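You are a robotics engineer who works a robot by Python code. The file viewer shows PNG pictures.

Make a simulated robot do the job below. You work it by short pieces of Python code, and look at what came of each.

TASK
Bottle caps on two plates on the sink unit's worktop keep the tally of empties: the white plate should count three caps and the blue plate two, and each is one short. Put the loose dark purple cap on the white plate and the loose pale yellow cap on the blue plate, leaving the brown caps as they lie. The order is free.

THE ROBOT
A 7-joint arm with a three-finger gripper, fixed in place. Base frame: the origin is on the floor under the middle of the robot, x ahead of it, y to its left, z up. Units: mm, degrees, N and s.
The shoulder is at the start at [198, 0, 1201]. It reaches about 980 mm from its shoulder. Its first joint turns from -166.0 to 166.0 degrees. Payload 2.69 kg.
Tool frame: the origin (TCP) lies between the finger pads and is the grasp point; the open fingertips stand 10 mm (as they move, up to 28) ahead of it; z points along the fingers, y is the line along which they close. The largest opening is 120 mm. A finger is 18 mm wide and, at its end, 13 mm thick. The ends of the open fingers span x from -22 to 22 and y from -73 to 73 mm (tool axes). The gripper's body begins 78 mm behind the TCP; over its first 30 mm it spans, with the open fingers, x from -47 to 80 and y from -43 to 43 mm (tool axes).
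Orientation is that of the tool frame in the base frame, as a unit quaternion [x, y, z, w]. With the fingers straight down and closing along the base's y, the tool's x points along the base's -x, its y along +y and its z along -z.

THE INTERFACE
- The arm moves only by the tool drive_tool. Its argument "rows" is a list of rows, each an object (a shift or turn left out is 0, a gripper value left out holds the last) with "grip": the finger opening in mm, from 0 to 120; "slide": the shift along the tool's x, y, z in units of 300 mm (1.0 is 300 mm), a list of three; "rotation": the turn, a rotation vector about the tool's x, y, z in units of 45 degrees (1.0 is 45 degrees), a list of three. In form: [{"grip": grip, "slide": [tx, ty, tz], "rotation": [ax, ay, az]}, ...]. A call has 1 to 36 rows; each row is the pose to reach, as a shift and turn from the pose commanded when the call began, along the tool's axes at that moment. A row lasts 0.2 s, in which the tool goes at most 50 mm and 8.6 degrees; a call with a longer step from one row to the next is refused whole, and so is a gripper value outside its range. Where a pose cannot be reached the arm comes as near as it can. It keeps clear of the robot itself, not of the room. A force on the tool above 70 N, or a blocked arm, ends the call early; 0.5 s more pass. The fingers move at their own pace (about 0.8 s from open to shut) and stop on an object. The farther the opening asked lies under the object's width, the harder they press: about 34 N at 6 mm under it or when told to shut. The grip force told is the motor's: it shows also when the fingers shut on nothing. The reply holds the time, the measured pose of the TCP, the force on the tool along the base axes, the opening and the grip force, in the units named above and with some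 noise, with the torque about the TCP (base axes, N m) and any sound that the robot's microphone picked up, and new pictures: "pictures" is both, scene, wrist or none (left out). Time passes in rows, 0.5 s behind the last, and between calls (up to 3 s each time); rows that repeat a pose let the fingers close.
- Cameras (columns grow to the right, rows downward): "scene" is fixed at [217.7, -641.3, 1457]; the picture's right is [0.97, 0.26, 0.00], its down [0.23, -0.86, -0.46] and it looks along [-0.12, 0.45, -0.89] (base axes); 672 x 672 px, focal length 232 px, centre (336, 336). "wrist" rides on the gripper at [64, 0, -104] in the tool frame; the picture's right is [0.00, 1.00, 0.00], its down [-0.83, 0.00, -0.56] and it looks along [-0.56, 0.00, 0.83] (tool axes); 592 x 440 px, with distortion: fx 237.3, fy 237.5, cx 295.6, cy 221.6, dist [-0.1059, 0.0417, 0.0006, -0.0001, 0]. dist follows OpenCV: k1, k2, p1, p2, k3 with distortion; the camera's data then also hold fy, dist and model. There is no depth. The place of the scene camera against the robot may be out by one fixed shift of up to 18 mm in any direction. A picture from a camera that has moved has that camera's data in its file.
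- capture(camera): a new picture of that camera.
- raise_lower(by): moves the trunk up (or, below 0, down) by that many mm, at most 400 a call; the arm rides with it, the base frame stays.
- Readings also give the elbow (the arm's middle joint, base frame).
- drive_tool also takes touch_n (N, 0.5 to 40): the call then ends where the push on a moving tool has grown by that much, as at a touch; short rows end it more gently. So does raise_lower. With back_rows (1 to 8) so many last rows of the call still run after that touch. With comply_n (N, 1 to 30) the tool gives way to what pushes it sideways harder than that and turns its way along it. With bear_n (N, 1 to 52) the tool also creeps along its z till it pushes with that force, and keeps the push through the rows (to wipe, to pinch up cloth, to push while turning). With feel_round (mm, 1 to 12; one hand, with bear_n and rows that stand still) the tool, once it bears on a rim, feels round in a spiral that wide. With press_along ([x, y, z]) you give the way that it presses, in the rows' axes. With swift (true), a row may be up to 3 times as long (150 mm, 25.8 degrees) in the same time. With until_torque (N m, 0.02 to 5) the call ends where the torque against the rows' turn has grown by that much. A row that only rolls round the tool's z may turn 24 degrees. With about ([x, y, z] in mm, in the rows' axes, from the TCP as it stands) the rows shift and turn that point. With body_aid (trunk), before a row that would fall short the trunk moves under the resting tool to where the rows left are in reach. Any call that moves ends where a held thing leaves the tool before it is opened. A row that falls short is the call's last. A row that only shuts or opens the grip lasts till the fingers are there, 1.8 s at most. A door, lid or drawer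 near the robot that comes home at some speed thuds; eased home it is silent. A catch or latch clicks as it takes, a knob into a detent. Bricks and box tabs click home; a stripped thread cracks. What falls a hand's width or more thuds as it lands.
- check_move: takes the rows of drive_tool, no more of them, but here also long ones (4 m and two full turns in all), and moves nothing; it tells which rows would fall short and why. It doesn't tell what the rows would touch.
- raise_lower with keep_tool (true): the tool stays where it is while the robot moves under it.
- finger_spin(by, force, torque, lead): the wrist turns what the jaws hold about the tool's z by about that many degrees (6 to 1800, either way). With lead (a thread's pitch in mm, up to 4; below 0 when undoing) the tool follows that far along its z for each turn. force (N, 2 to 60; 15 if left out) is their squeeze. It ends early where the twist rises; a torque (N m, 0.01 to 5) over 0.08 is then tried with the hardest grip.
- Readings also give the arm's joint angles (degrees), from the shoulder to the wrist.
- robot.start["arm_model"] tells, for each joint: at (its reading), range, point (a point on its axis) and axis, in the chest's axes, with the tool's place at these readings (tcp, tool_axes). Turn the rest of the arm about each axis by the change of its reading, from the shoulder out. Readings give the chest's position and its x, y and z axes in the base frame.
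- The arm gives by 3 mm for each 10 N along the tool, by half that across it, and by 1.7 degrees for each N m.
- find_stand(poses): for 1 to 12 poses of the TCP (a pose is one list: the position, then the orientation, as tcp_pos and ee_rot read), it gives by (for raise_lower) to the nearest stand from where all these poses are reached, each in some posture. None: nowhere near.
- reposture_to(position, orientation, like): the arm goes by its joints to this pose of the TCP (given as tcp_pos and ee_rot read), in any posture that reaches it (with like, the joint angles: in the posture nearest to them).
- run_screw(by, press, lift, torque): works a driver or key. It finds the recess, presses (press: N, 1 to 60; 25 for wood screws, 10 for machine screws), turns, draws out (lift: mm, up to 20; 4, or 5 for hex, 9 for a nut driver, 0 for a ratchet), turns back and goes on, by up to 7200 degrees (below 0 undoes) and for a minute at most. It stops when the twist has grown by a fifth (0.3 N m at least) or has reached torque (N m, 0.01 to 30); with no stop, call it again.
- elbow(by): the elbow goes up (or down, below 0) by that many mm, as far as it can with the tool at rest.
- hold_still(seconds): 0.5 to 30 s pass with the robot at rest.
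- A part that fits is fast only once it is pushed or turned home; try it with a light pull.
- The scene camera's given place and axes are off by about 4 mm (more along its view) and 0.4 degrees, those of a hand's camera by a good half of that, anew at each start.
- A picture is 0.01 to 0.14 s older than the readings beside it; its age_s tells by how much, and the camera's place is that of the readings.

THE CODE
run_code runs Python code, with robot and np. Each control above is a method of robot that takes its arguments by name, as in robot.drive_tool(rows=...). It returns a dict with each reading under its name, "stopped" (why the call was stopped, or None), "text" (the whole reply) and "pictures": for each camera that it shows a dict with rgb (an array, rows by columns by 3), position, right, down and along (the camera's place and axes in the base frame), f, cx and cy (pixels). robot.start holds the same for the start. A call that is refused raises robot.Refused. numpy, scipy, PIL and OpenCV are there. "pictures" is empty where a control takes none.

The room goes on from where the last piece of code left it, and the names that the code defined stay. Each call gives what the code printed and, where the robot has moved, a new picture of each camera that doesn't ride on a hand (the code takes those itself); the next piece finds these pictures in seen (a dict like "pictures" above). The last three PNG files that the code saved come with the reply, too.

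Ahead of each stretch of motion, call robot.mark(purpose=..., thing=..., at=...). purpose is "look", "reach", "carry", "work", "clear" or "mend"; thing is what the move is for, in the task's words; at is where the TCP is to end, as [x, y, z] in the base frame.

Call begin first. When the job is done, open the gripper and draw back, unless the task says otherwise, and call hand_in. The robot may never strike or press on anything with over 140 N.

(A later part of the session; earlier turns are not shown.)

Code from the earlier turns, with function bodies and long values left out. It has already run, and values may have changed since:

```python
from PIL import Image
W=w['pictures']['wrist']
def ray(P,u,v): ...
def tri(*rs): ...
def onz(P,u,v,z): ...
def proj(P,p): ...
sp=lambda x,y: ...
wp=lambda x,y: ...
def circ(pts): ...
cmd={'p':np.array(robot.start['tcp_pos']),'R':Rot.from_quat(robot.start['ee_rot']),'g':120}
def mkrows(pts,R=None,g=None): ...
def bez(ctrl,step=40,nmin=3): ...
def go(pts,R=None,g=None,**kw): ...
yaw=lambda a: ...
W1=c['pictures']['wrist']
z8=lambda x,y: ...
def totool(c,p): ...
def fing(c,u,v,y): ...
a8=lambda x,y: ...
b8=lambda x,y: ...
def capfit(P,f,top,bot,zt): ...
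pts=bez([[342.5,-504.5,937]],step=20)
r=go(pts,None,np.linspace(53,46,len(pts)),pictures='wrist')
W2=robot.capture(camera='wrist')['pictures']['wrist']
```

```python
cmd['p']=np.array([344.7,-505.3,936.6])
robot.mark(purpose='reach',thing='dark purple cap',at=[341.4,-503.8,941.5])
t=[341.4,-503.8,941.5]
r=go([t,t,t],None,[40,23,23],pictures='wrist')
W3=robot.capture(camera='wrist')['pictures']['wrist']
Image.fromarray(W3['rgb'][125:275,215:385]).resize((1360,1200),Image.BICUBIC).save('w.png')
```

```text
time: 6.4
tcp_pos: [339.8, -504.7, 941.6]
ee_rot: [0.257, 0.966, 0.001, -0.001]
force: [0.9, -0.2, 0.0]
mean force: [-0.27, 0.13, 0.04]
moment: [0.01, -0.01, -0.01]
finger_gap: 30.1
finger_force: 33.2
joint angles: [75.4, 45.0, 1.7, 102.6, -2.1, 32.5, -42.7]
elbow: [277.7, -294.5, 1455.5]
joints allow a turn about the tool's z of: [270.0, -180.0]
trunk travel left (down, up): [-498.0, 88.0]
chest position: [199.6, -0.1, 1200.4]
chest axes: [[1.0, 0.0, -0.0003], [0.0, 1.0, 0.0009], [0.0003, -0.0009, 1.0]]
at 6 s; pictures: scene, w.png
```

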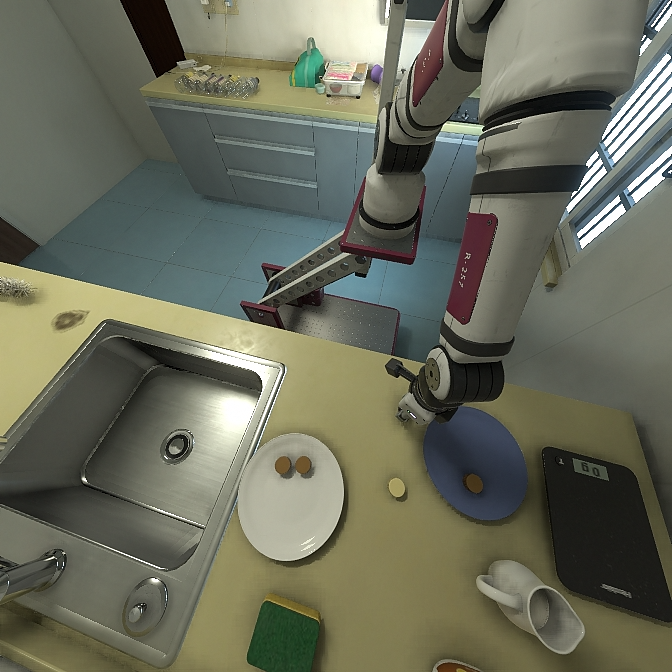

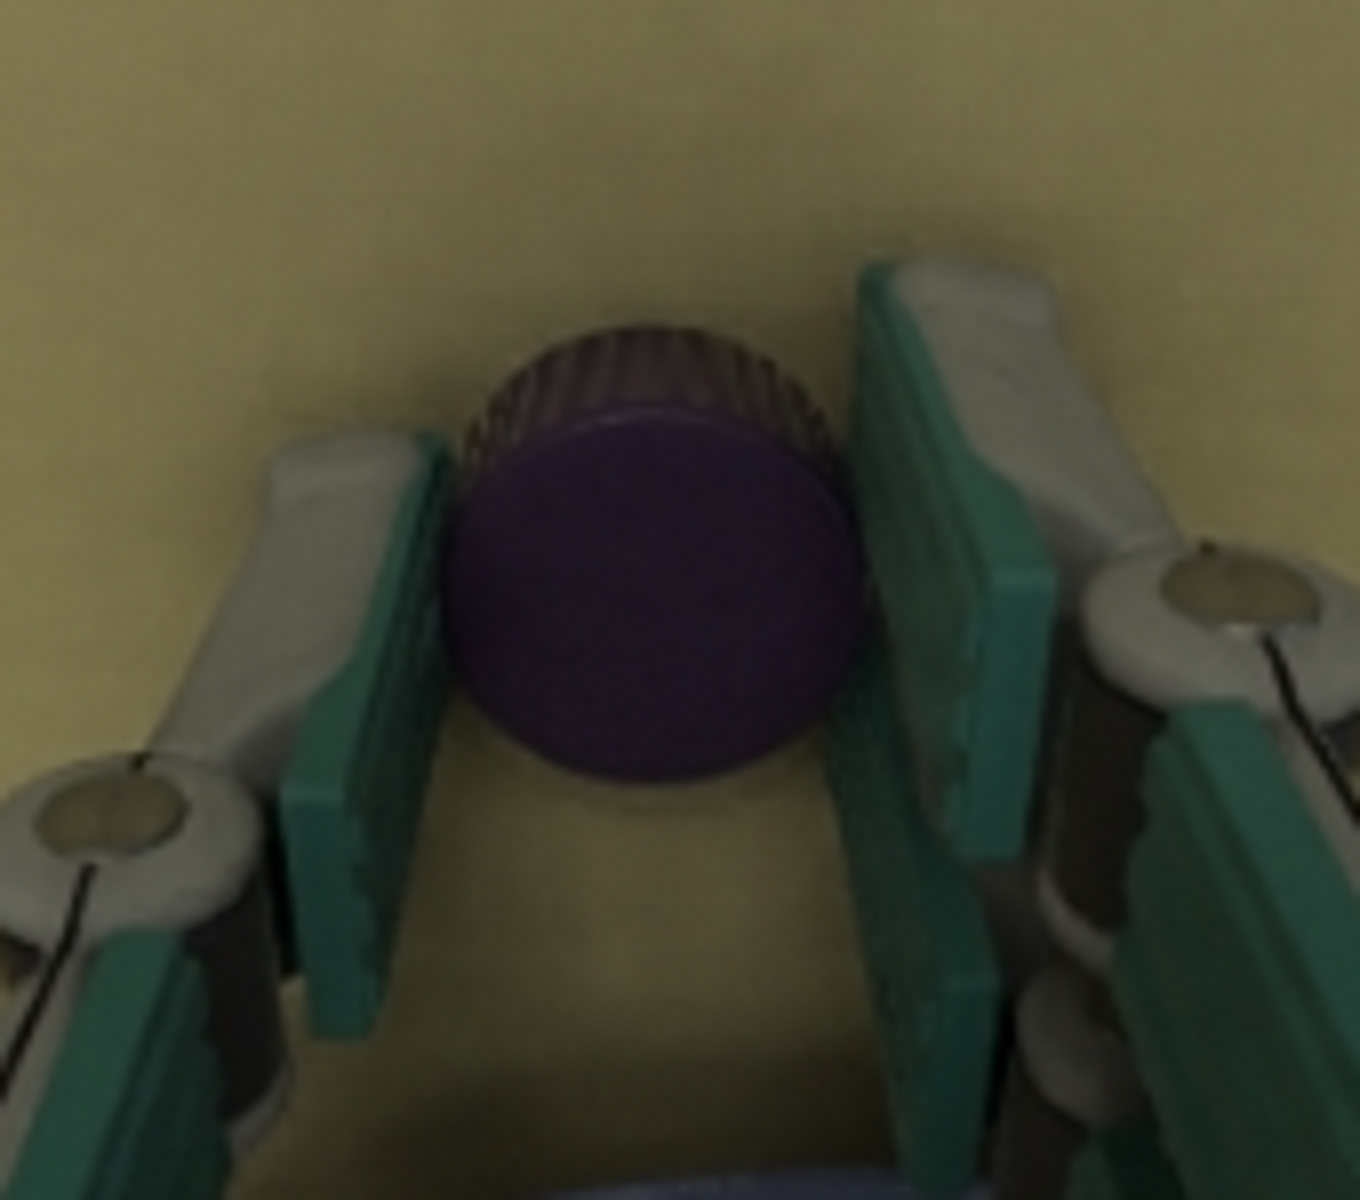

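```python
cmd['p']=np.array([340.8,-504.5,941.5])
robot.mark(purpose='carry',thing='dark purple cap',at=[150,-722,948])
pts=bez([[341,-504,1060],[160,-722,1050],[150,-722,970]],step=42)
ck=robot.check_move(rows=mkrows(pts,yaw(-75)))['text']; print(ck)
if 'every row' in ck:
    r=go(pts,yaw(-75),None,pictures='wrist')
    W4=robot.capture(camera='wrist')['pictures']['wrist']
    Image.fromarray(W4['rgb']).resize((1184,880),Image.BICUBIC).save('w.png')
```

```text
every row is in reach
time: 9.4
tcp_pos: [149.5, -722.0, 968.6]
ee_rot: [0.609, 0.793, 0.0, 0.0]
force: [0.5, -0.9, -0.1]
moment: [-0.02, -0.01, 0.01]
finger_gap: 30.1
finger_force: 33.3
joint angles: [91.2, 71.1, -8.6, 39.6, 8.7, 69.7, -22.1]
elbow: [186.8, -382.7, 1292.2]
joints allow a turn about the tool's z of: [200.0, -160.0]
trunk travel left (down, up): [-498.0, 88.0]
chest position: [199.4, -0.6, 1200.4]
chest axes: [[1.0, 0.0, -0.0002], [0.0, 1.0, 0.0013], [0.0002, -0.0013, 1.0]]
at 9 s; pictures: scene, w.png
```

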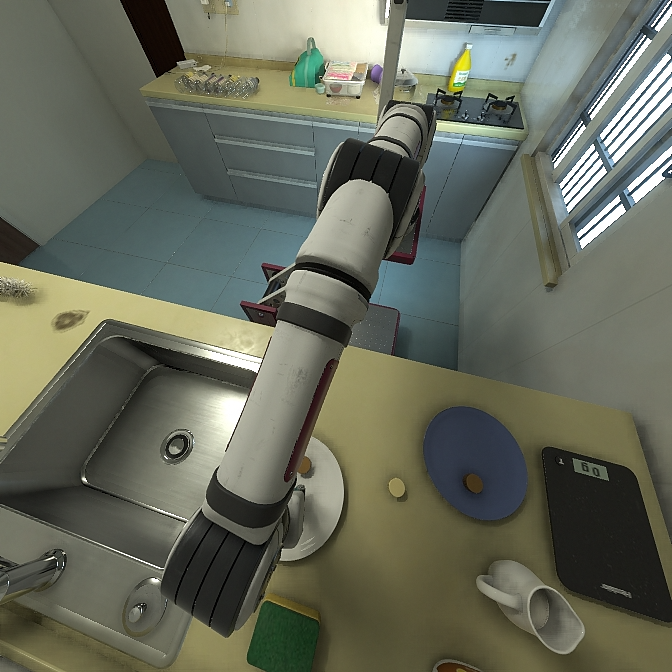

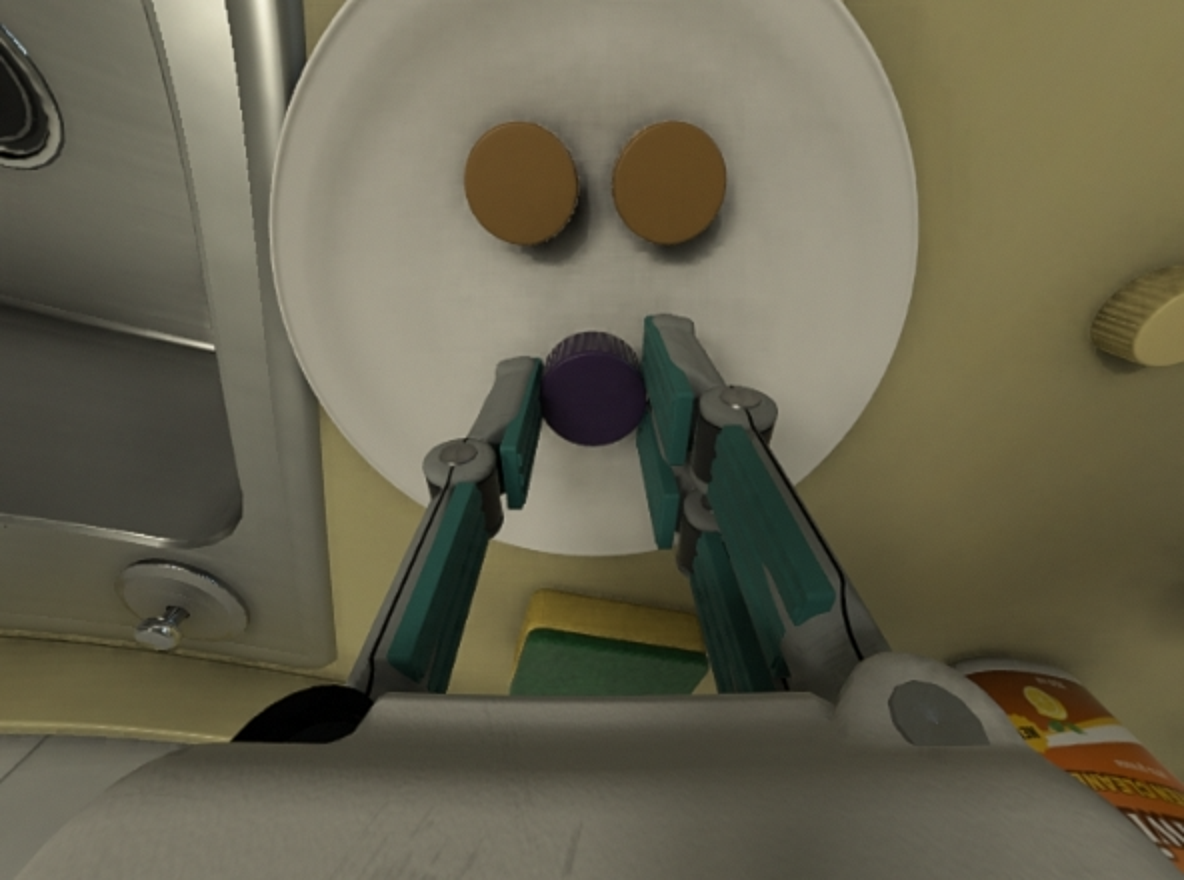

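```python
print(tri(ray(W,*wp(251,344)),ray(W4,*wp(520,184))),tri(ray(W,*wp(278,385)),ray(W4,*wp(671,184))))
pts=np.array([[150,-722,z] for z in (965,960,956,953,951,949.5,948,946.5,945,943.5)])
r=go(pts,touch_n=2.5,pictures='wrist')
W5=robot.capture(camera='wrist')['pictures']['wrist']
Image.fromarray(W5['rgb']).resize((1184,880),Image.BICUBIC).save('w.png')
capfit(W1,b8,[(107,290),(200,221),(371,350),(280,426),(320,265),(160,385)],[(260,146),(385,195)],927)
```

```text
(array([ 117.2, -676.4,  926.6]), [np.float64(0.665743331977863), np.float64(0.6657433319779391)]) (array([ 156.6, -665.5,  927.4]), [np.float64(1.8389757052654558), np.float64(1.8389757052654558)])
time: 12.1
tcp_pos: [149.9, -720.7, 946.5]
ee_rot: [0.608, 0.794, 0.001, -0.001]
force: [-0.1, -0.8, 0.2]
moment: [0.02, 0.02, -0.01]
finger_gap: 30.1
finger_force: 33.1
joint angles: [91.2, 73.0, -8.5, 39.4, 8.8, 68.0, -22.2]
elbow: [186.8, -385.4, 1281.3]
joints allow a turn about the tool's z of: [200.0, -160.0]
trunk travel left (down, up): [-497.0, 89.0]
chest position: [199.4, -0.6, 1200.4]
chest axes: [[1.0, 0.0, -0.0001], [0.0, 1.0, 0.0013], [0.0001, -0.0013, 1.0]]
stopped in row 10: the force on the tool changed by as much as was asked; the commanded pose now lies on the row's line, as far along as the tool got
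927 [ 340.8 -653.6] 15.4 0.28 [912.5 911.7]
at 12 s; pictures: scene, w.png
```

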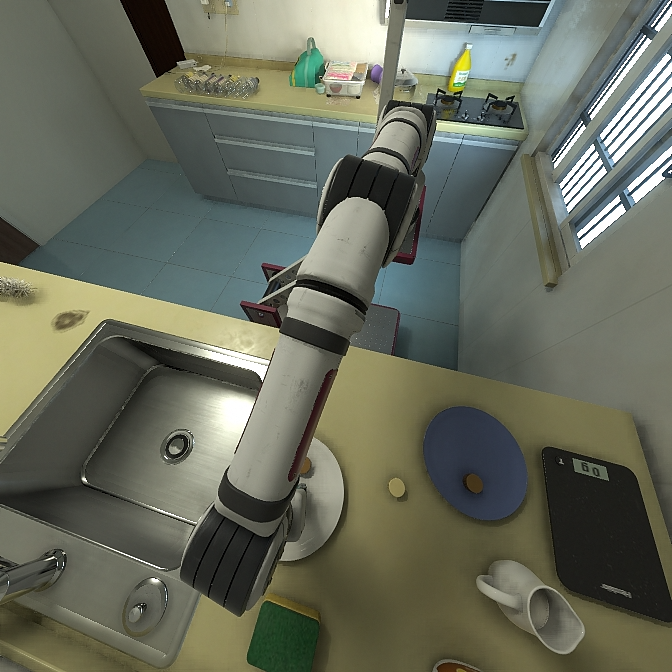

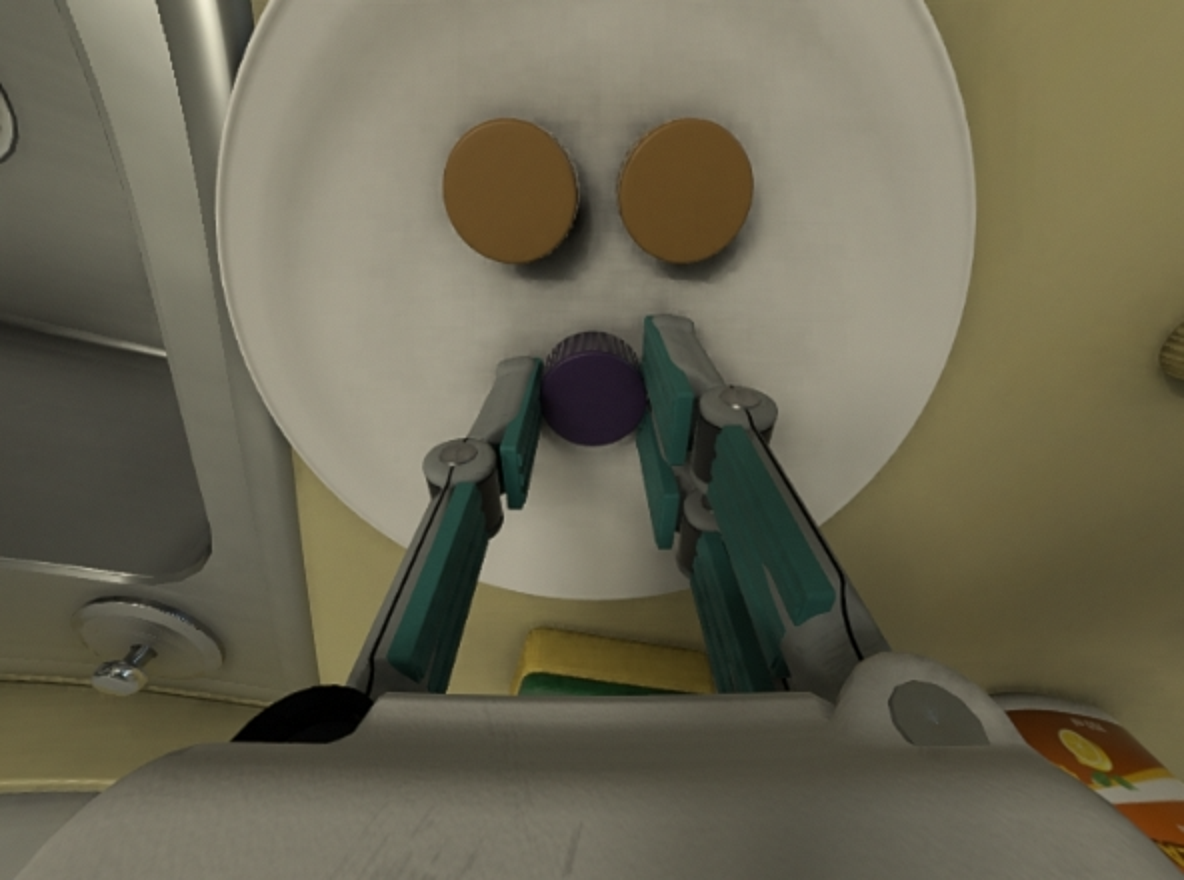

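```python
p0=cmd['p'].copy()
robot.mark(purpose='clear',thing='dark purple cap',at=(p0+[0,0,30]).tolist())
r=go([p0,p0,p0+[0,0,10],p0+[0,0,30]],None,[48,48,48,48])
robot.mark(purpose='reach',thing='pale yellow cap',at=[342,-655,942])
pts=bez([[165,-716,1025],[342,-655,1030],[342,-655,972]],step=42)
r=go(pts,None,48,pictures='wrist')
W6=robot.capture(camera='wrist')['pictures']['wrist']
Image.fromarray(W6['rgb'][125:275,215:385]).resize((1360,1200),Image.BICUBIC).save('w.png')
```

```text
time: 13.6
tcp_pos: [149.1, -721.8, 977.2]
ee_rot: [0.608, 0.794, 0.001, -0.001]
force: [0.4, 0.1, -0.7]
moment: [0.02, 0.04, -0.03]
finger_gap: 48.2
finger_force: 0.0
joint angles: [91.1, 70.6, -8.6, 39.4, 8.7, 70.4, -22.1]
elbow: [185.2, -383.3, 1294.9]
joints allow a turn about the tool's z of: [200.0, -160.0]
trunk travel left (down, up): [-497.0, 89.0]
chest position: [199.4, -0.6, 1200.4]
chest axes: [[1.0, 0.0, -0.0002], [0.0, 1.0, 0.0013], [0.0002, -0.0013, 1.0]]
time: 15.7
tcp_pos: [343.0, -656.0, 969.9]
ee_rot: [0.608, 0.794, -0.001, -0.001]
force: [0.8, -0.9, 0.3]
moment: [0.01, -0.04, 0.04]
finger_gap: 48.2
finger_force: 0.1
joint angles: [73.0, 60.0, -9.0, 63.4, 9.1, 57.2, -7.6]
elbow: [297.9, -345.6, 1361.9]
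joints allow a turn about the tool's z of: [200.0, -190.0]
trunk travel left (down, up): [-497.0, 89.0]
chest position: [199.6, -0.4, 1200.4]
chest axes: [[1.0, 0.0001, -0.0004], [-0.0001, 1.0, 0.0012], [0.0004, -0.0012, 1.0]]
at 16 s; pictures: scene, w.png
```

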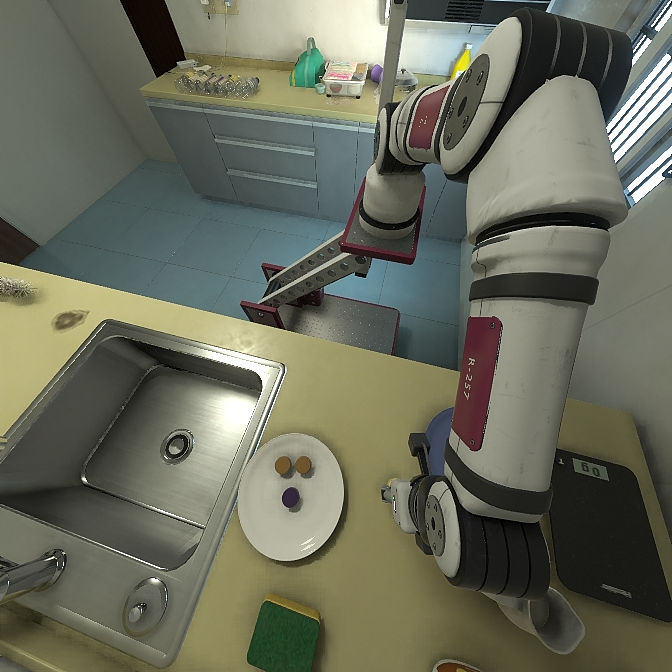

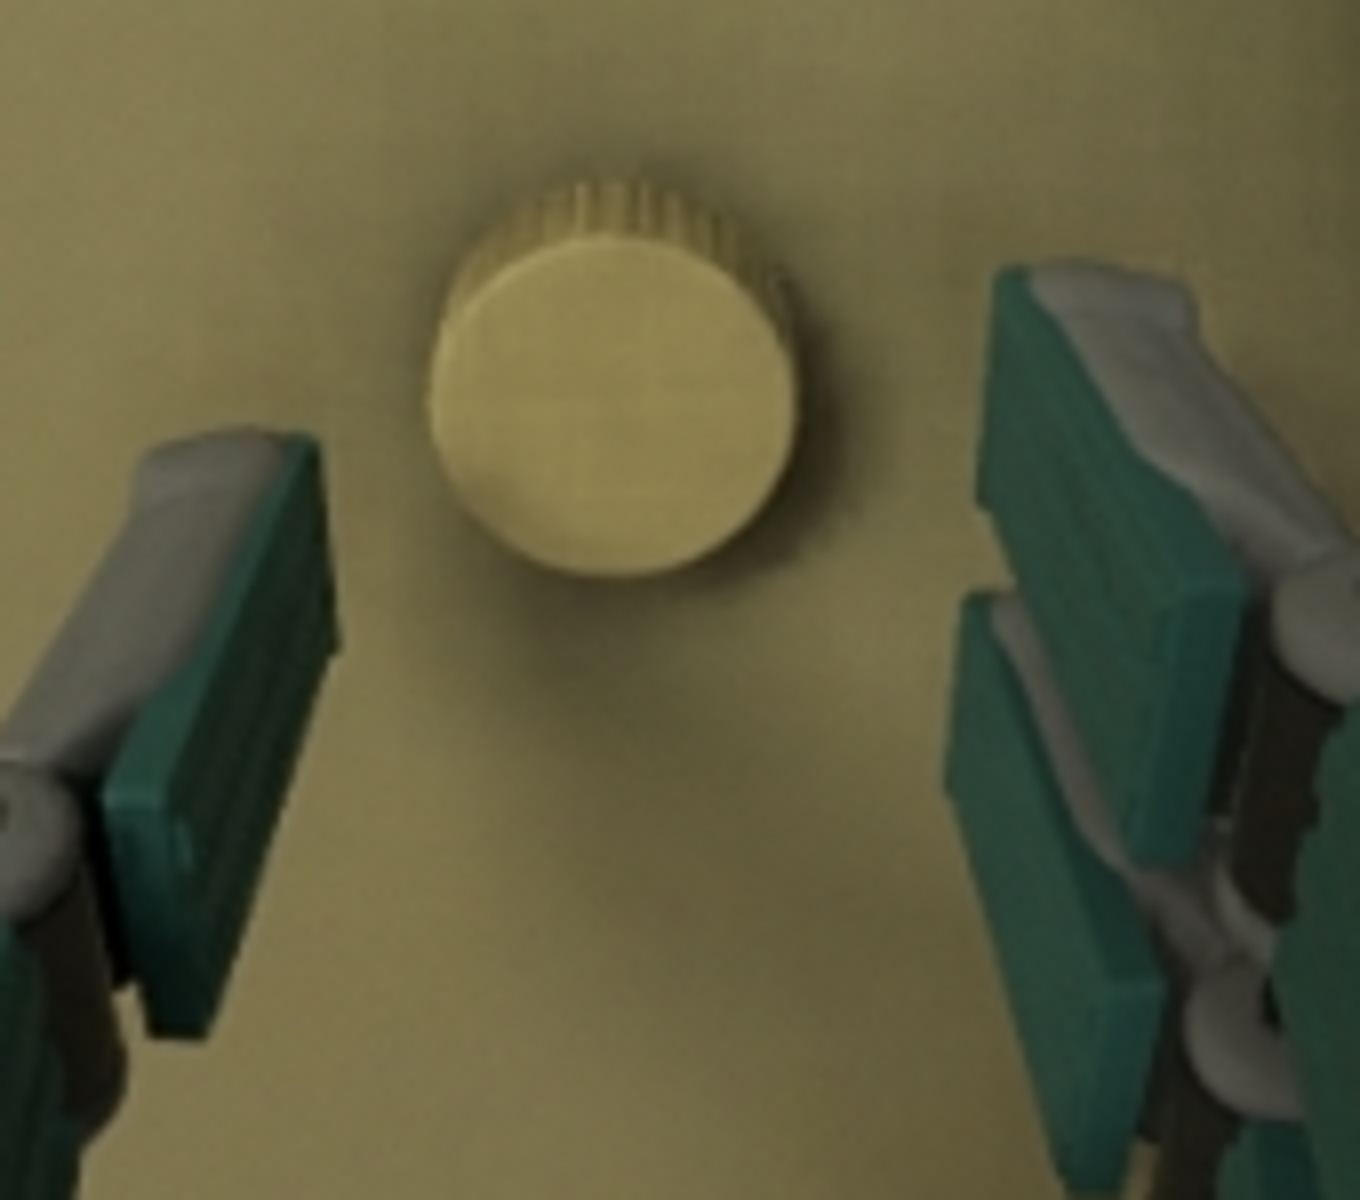

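```python
top=[(612,233),(429,400),(797,400),(615,578),(480,285),(745,285)]
capfit(W6,a8,top,[(612,180)],927)
cy,_,_=circ([onz(W6,*a8(*p),927) for p in top])
cmd['p']=np.array([342.7,-656,971])
t=np.array([cy[0],cy[1],941.7]); print(t)
assert np.linalg.norm(t[:2]-[342,-655])<8
robot.mark(purpose='reach',thing='pale yellow cap',at=t.tolist())
pts=np.vstack([bez([[t[0],t[1],958],t],step=18),t,t])
g=[48]*(len(pts)-2)+[23,23]
r=go(pts,None,g,pictures='wrist')
W7=robot.capture(camera='wrist')['pictures']['wrist']
Image.fromarray(W7['rgb']).resize((1184,880),Image.BICUBIC).save('w.png')
```

```text
927 [ 340.5 -654.2] 15.3 0.04 [912.4]
[ 340.5 -654.2  941.7]
time: 17.8
tcp_pos: [339.6, -654.4, 940.6]
ee_rot: [0.608, 0.794, 0.001, -0.002]
force: [0.6, 0.3, -0.5]
mean force: [-0.17, -0.05, 0.25]
moment: [0.04, 0.01, 0.03]
finger_gap: 29.5
finger_force: 33.2
joint angles: [73.4, 62.4, -8.8, 63.8, 9.4, 54.6, -8.1]
elbow: [300.0, -350.8, 1350.1]
joints allow a turn about the tool's z of: [200.0, -190.0]
trunk travel left (down, up): [-497.0, 89.0]
chest position: [199.6, -0.4, 1200.4]
chest axes: [[1.0, 0.0, -0.0003], [0.0, 1.0, 0.0012], [0.0003, -0.0012, 1.0]]
at 18 s; pictures: scene, w.png
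```

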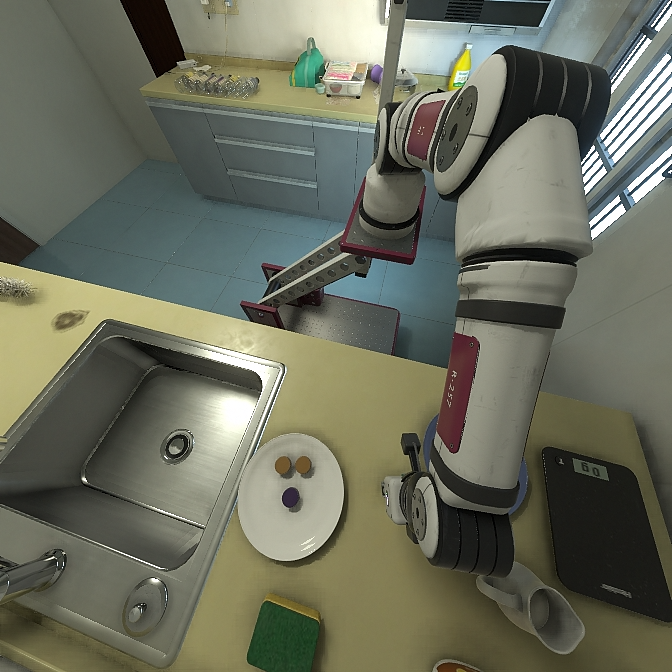

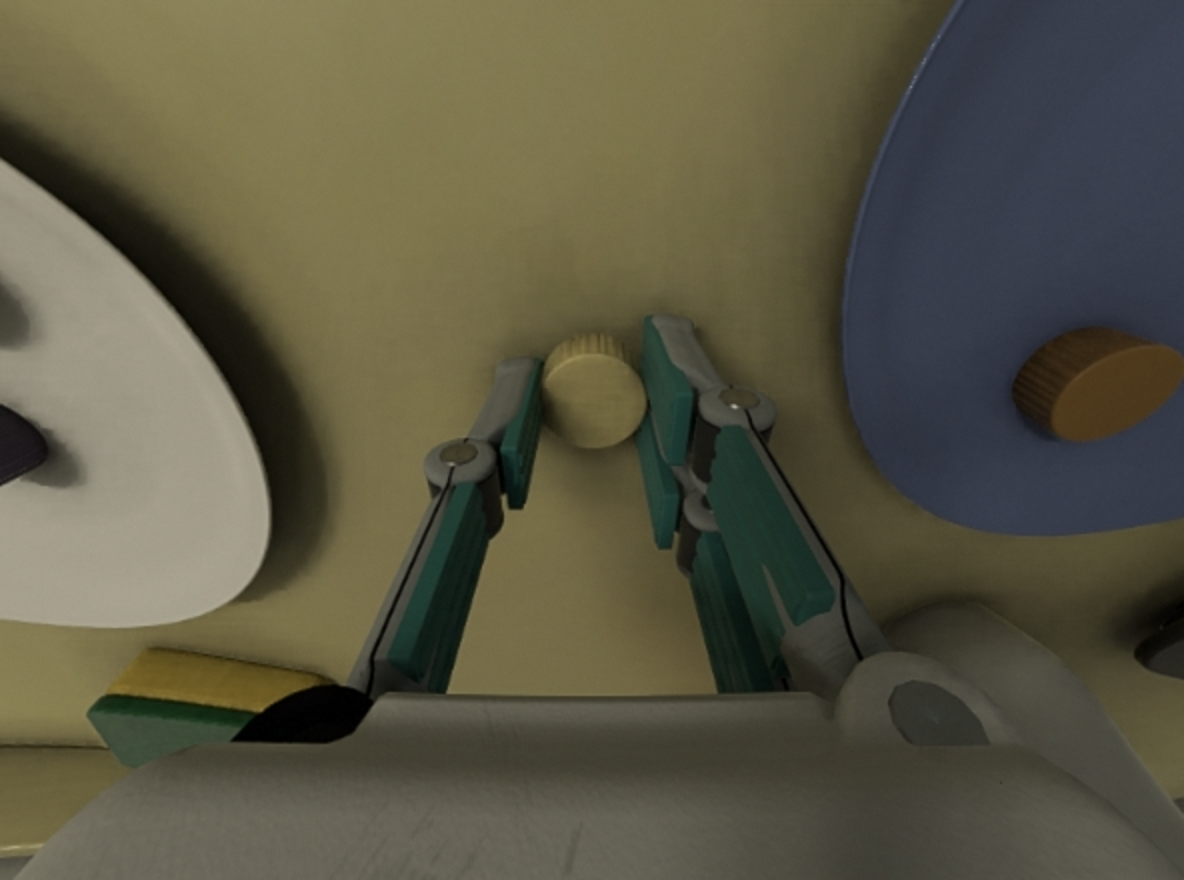

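```python
robot.mark(purpose='carry',thing='pale yellow cap',at=[478,-552,946])
pts=bez([[340,-654,1040],[470,-552,1035],[478,-552,962]],step=40)
r=go(pts)
if not r['stopped'] and r['finger_gap']>27:
    r=go(np.array([[478,-552,z] for z in (957,953,950,948,946.5,945,943.5,942)]),touch_n=2.5,pictures='wrist')
W8=robot.capture(camera='wrist')['pictures']['wrist']
Image.fromarray(W8['rgb']).resize((1184,880),Image.BICUBIC).save('w.png')
```

```text
time: 20.1
tcp_pos: [476.6, -551.4, 963.5]
ee_rot: [0.608, 0.794, 0.001, -0.002]
force: [0.8, 0.2, 0.2]
moment: [-0.02, -0.01, -0.01]
finger_gap: 29.5
finger_force: 33.0
joint angles: [57.5, 53.1, -9.3, 80.0, 10.0, 47.9, 5.1]
elbow: [372.8, -288.5, 1404.7]
joints allow a turn about the tool's z of: [200.0, -220.0]
trunk travel left (down, up): [-497.0, 89.0]
chest position: [199.7, -0.1, 1200.4]
chest axes: [[1.0, 0.0001, -0.0005], [-0.0001, 1.0, 0.0009], [0.0005, -0.0009, 1.0]]
time: 21.5
tcp_pos: [475.6, -551.1, 951.2]
ee_rot: [0.608, 0.794, 0.001, -0.002]
force: [0.2, 0.1, -0.1]
moment: [0.0, 0.01, -0.02]
finger_gap: 29.5
finger_force: 33.4
joint angles: [57.7, 54.2, -9.2, 79.8, 10.1, 46.9, 4.9]
elbow: [376.5, -293.3, 1399.8]
joints allow a turn about the tool's z of: [200.0, -220.0]
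trunk travel left (down, up): [-497.0, 89.0]
chest position: [199.8, -0.1, 1200.4]
chest axes: [[1.0, 0.0, -0.0005], [0.0, 1.0, 0.001], [0.0005, -0.001, 1.0]]
stopped in row 5: the force on the tool changed by as much as was asked; the commanded pose now lies on the row's line, as far along as the tool got
at 21 s; pictures: scene, w.png
```

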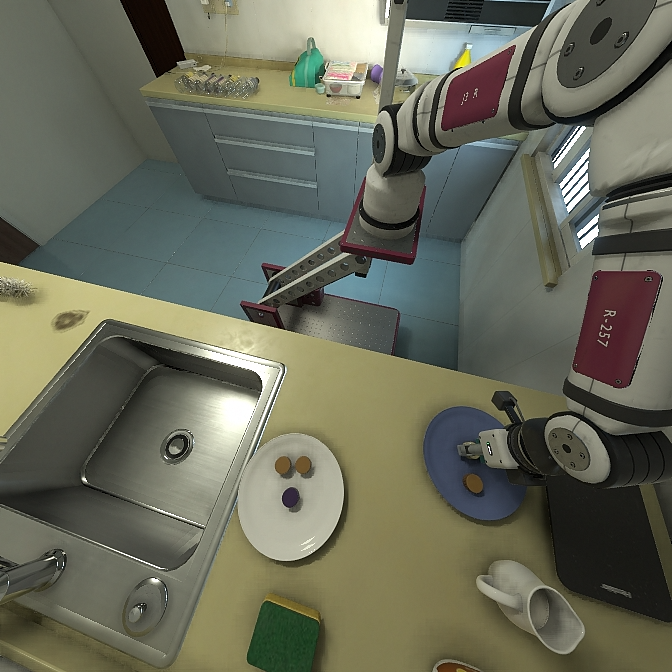

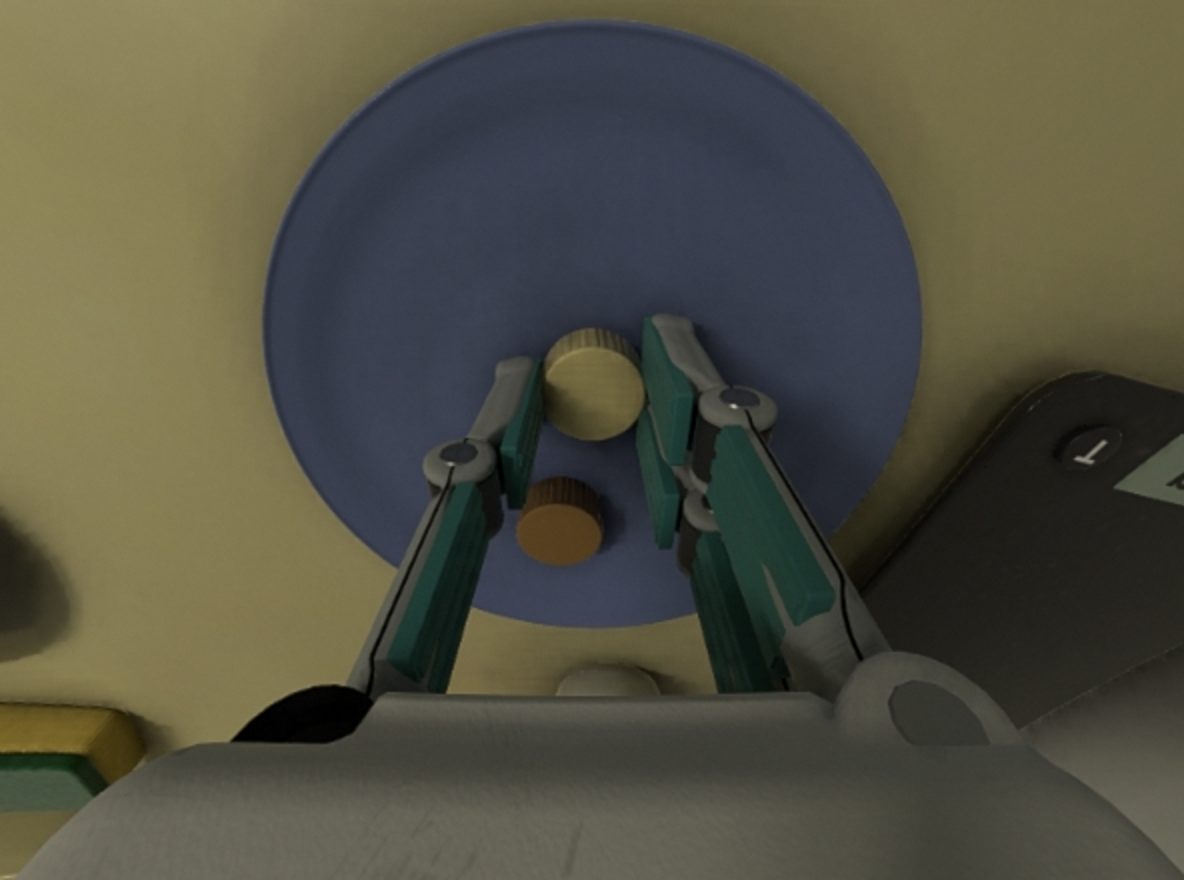

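```python
Image.fromarray(np.hstack([P['rgb'][150:300,245:345] for P in (W7,W8)])).resize((1600,1200),Image.BICUBIC).save('w.png')
```

```text
at 21 s; pictures: w.png
```

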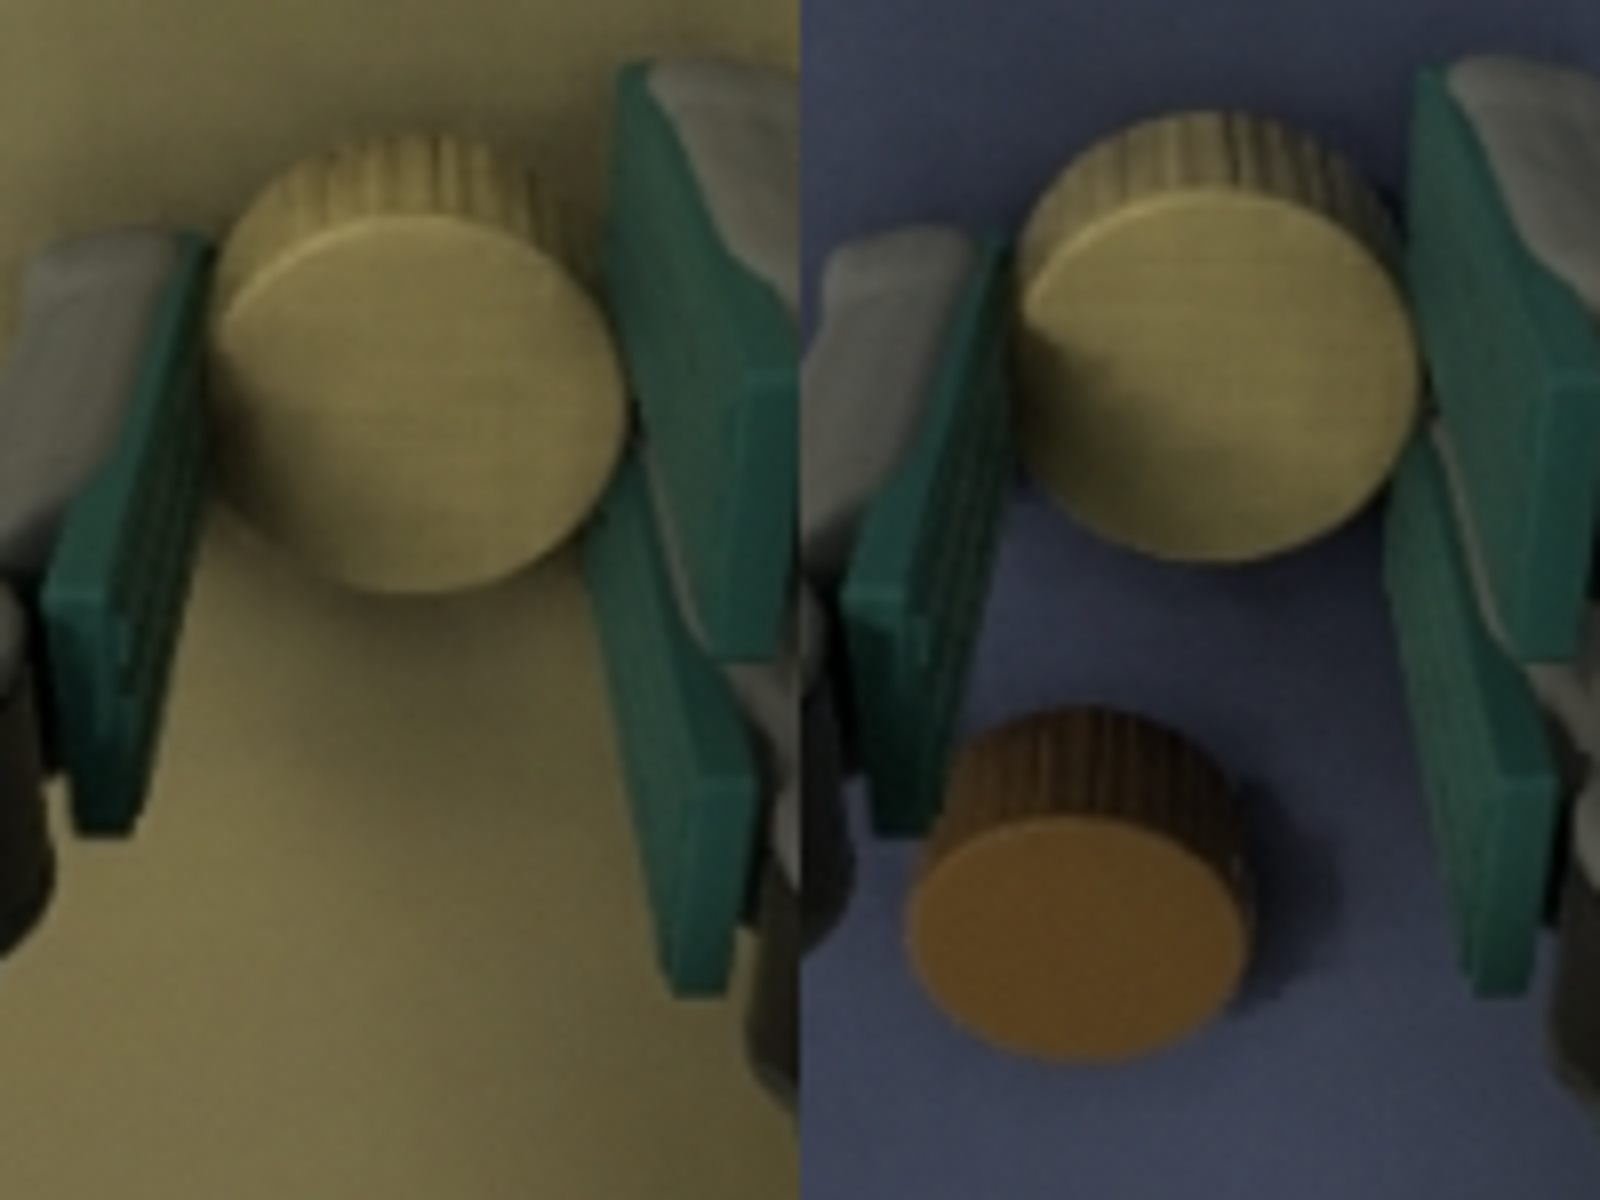

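```python
c8=lambda x,y:(245+((x%800)+.5)/8-.5,150+(y+.5)/8-.5)
capfit(W7,c8,[(412,211),(206,405),(626,405),(415,594)],[(412,131)],927)
for zt in (930,932,934):
    capfit(W8,c8,[(1212,186),(1012,375),(1421,375),(1215,561)],[(1212,111)],zt)
    capfit(W8,c8,[(1078,815),(906,930),(1252,940),(1085,1063)],[(1090,704)],zt)
```

```text
927 [ 341.4 -654.7] 15.1 0.25 [911.3]
930 [ 478.2 -553.3] 15.4 0.24 [914.1]
930 [ 481.4 -612.2] 15.8 0.05 [914.4]
932 [ 477.9 -552.3] 15.2 0.24 [916.5]
932 [ 481.1 -610.2] 15.5 0.05 [916.6]
934 [ 477.7 -551.3] 14.9 0.23 [918.6]
934 [ 480.8 -608.2] 15.3 0.05 [918.9]
at 21 s; pictures: none, as the robot has not moved
```

```python
p0=cmd['p'].copy()
end=[440,-470,1110]
robot.mark(purpose='clear',thing='pale yellow cap',at=end)
up=bez([p0+[0,0,120],end],step=42)
pts=np.vstack([p0,p0,up])
g=[50,50,50,50]+list(np.linspace(60,90,len(up)-2))
r=go(pts,None,g)
W9=robot.capture(camera='wrist')['pictures']['wrist']; S9=robot.capture(camera='scene')['pictures']['scene']
Image.fromarray(W9['rgb']).resize((1184,880),Image.BICUBIC).save('w.png')
Image.fromarray(S9['rgb'][370:610,220:560]).resize((1360,960),Image.BICUBIC).save('s.png')
```

```text
time: 24.0
tcp_pos: [442.7, -468.4, 1110.8]
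ee_rot: [0.609, 0.794, 0.0, 0.001]
force: [-0.7, -0.1, 0.4]
moment: [-0.02, -0.02, -0.01]
finger_gap: 89.3
finger_force: 0.0
joint angles: [53.7, 29.7, -12.1, 97.5, 7.5, 53.5, 6.3]
elbow: [324.4, -189.4, 1520.3]
joints allow a turn about the tool's z of: [210.0, -230.0]
trunk travel left (down, up): [-497.0, 89.0]
chest position: [199.7, 0.2, 1200.4]
chest axes: [[1.0, 0.0, -0.0004], [0.0, 1.0, 0.0007], [0.0004, -0.0007, 1.0]]
at 24 s; pictures: scene, w.png, s.png
```

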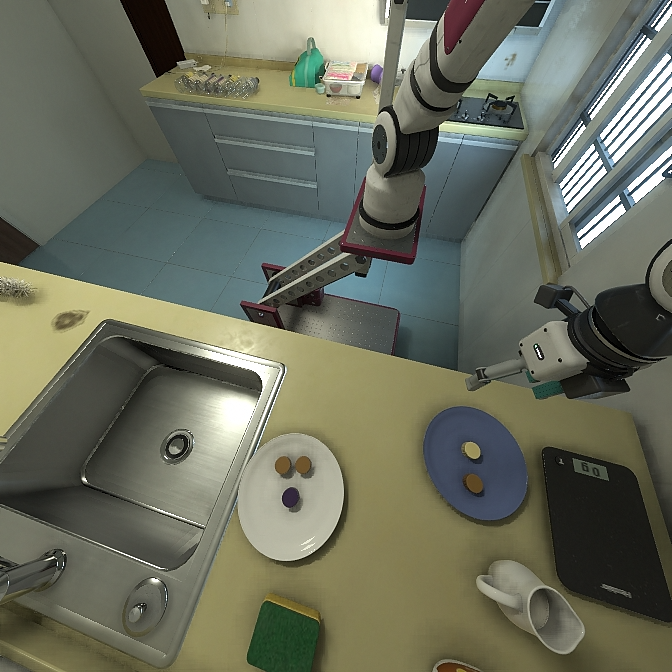

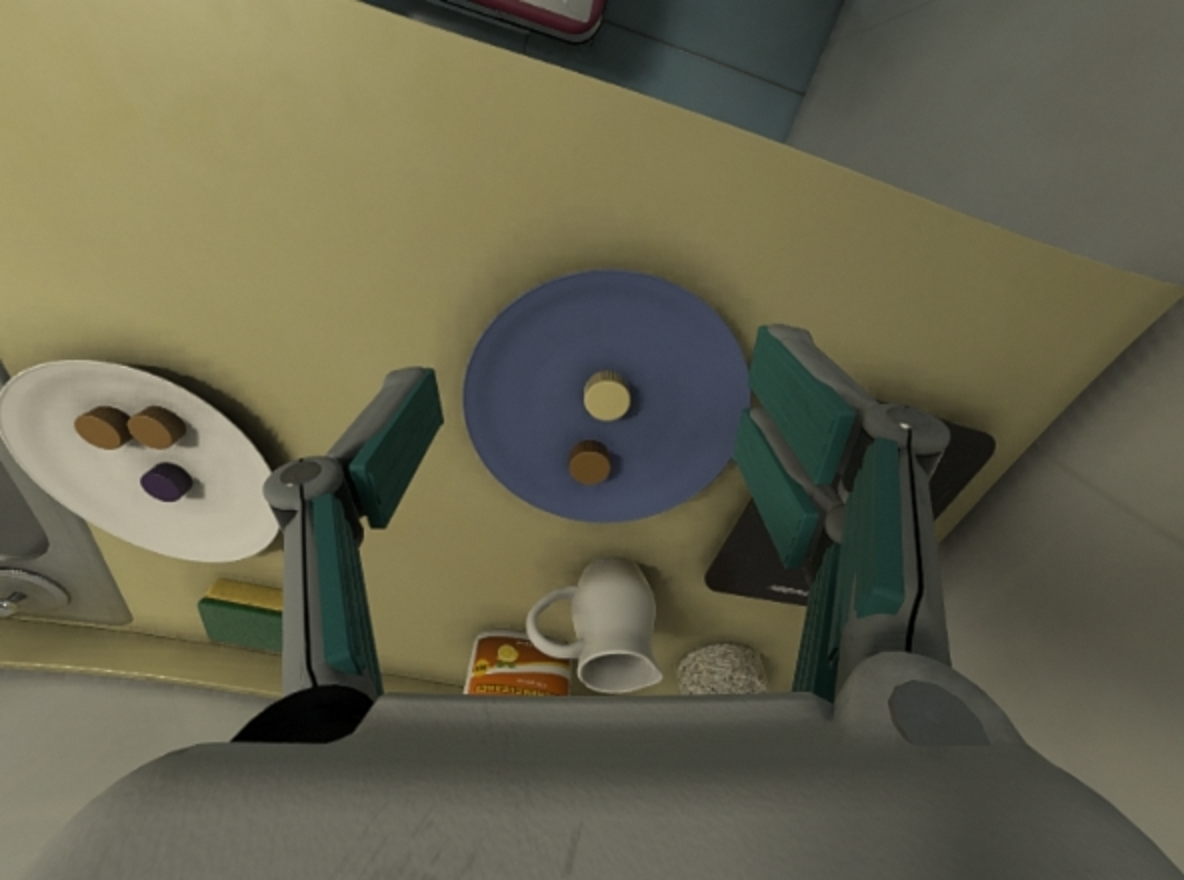

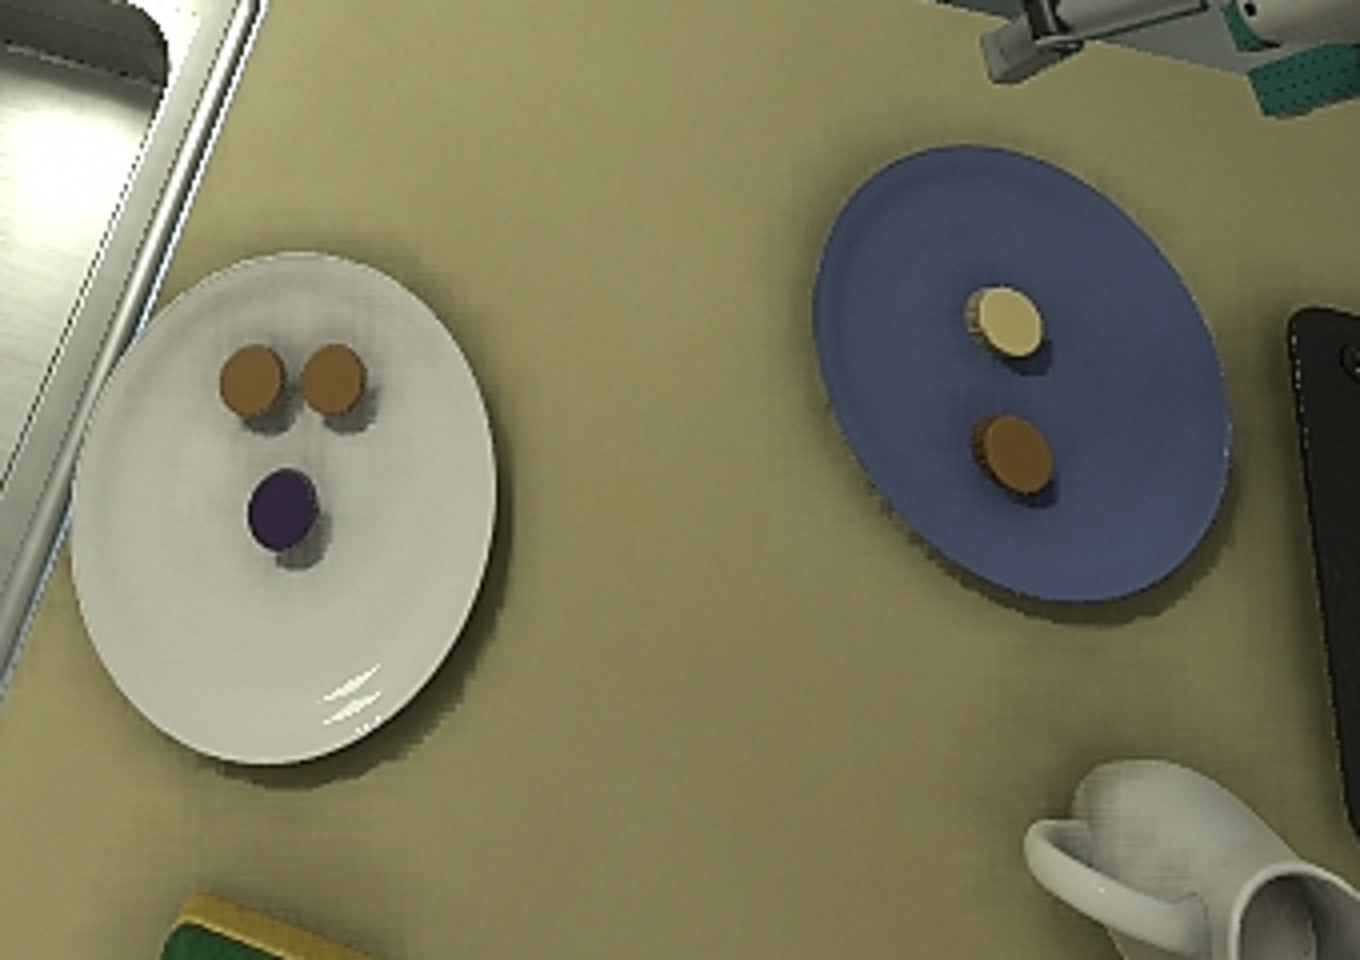

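Request:
hand_in()

```text
Handed in.
```

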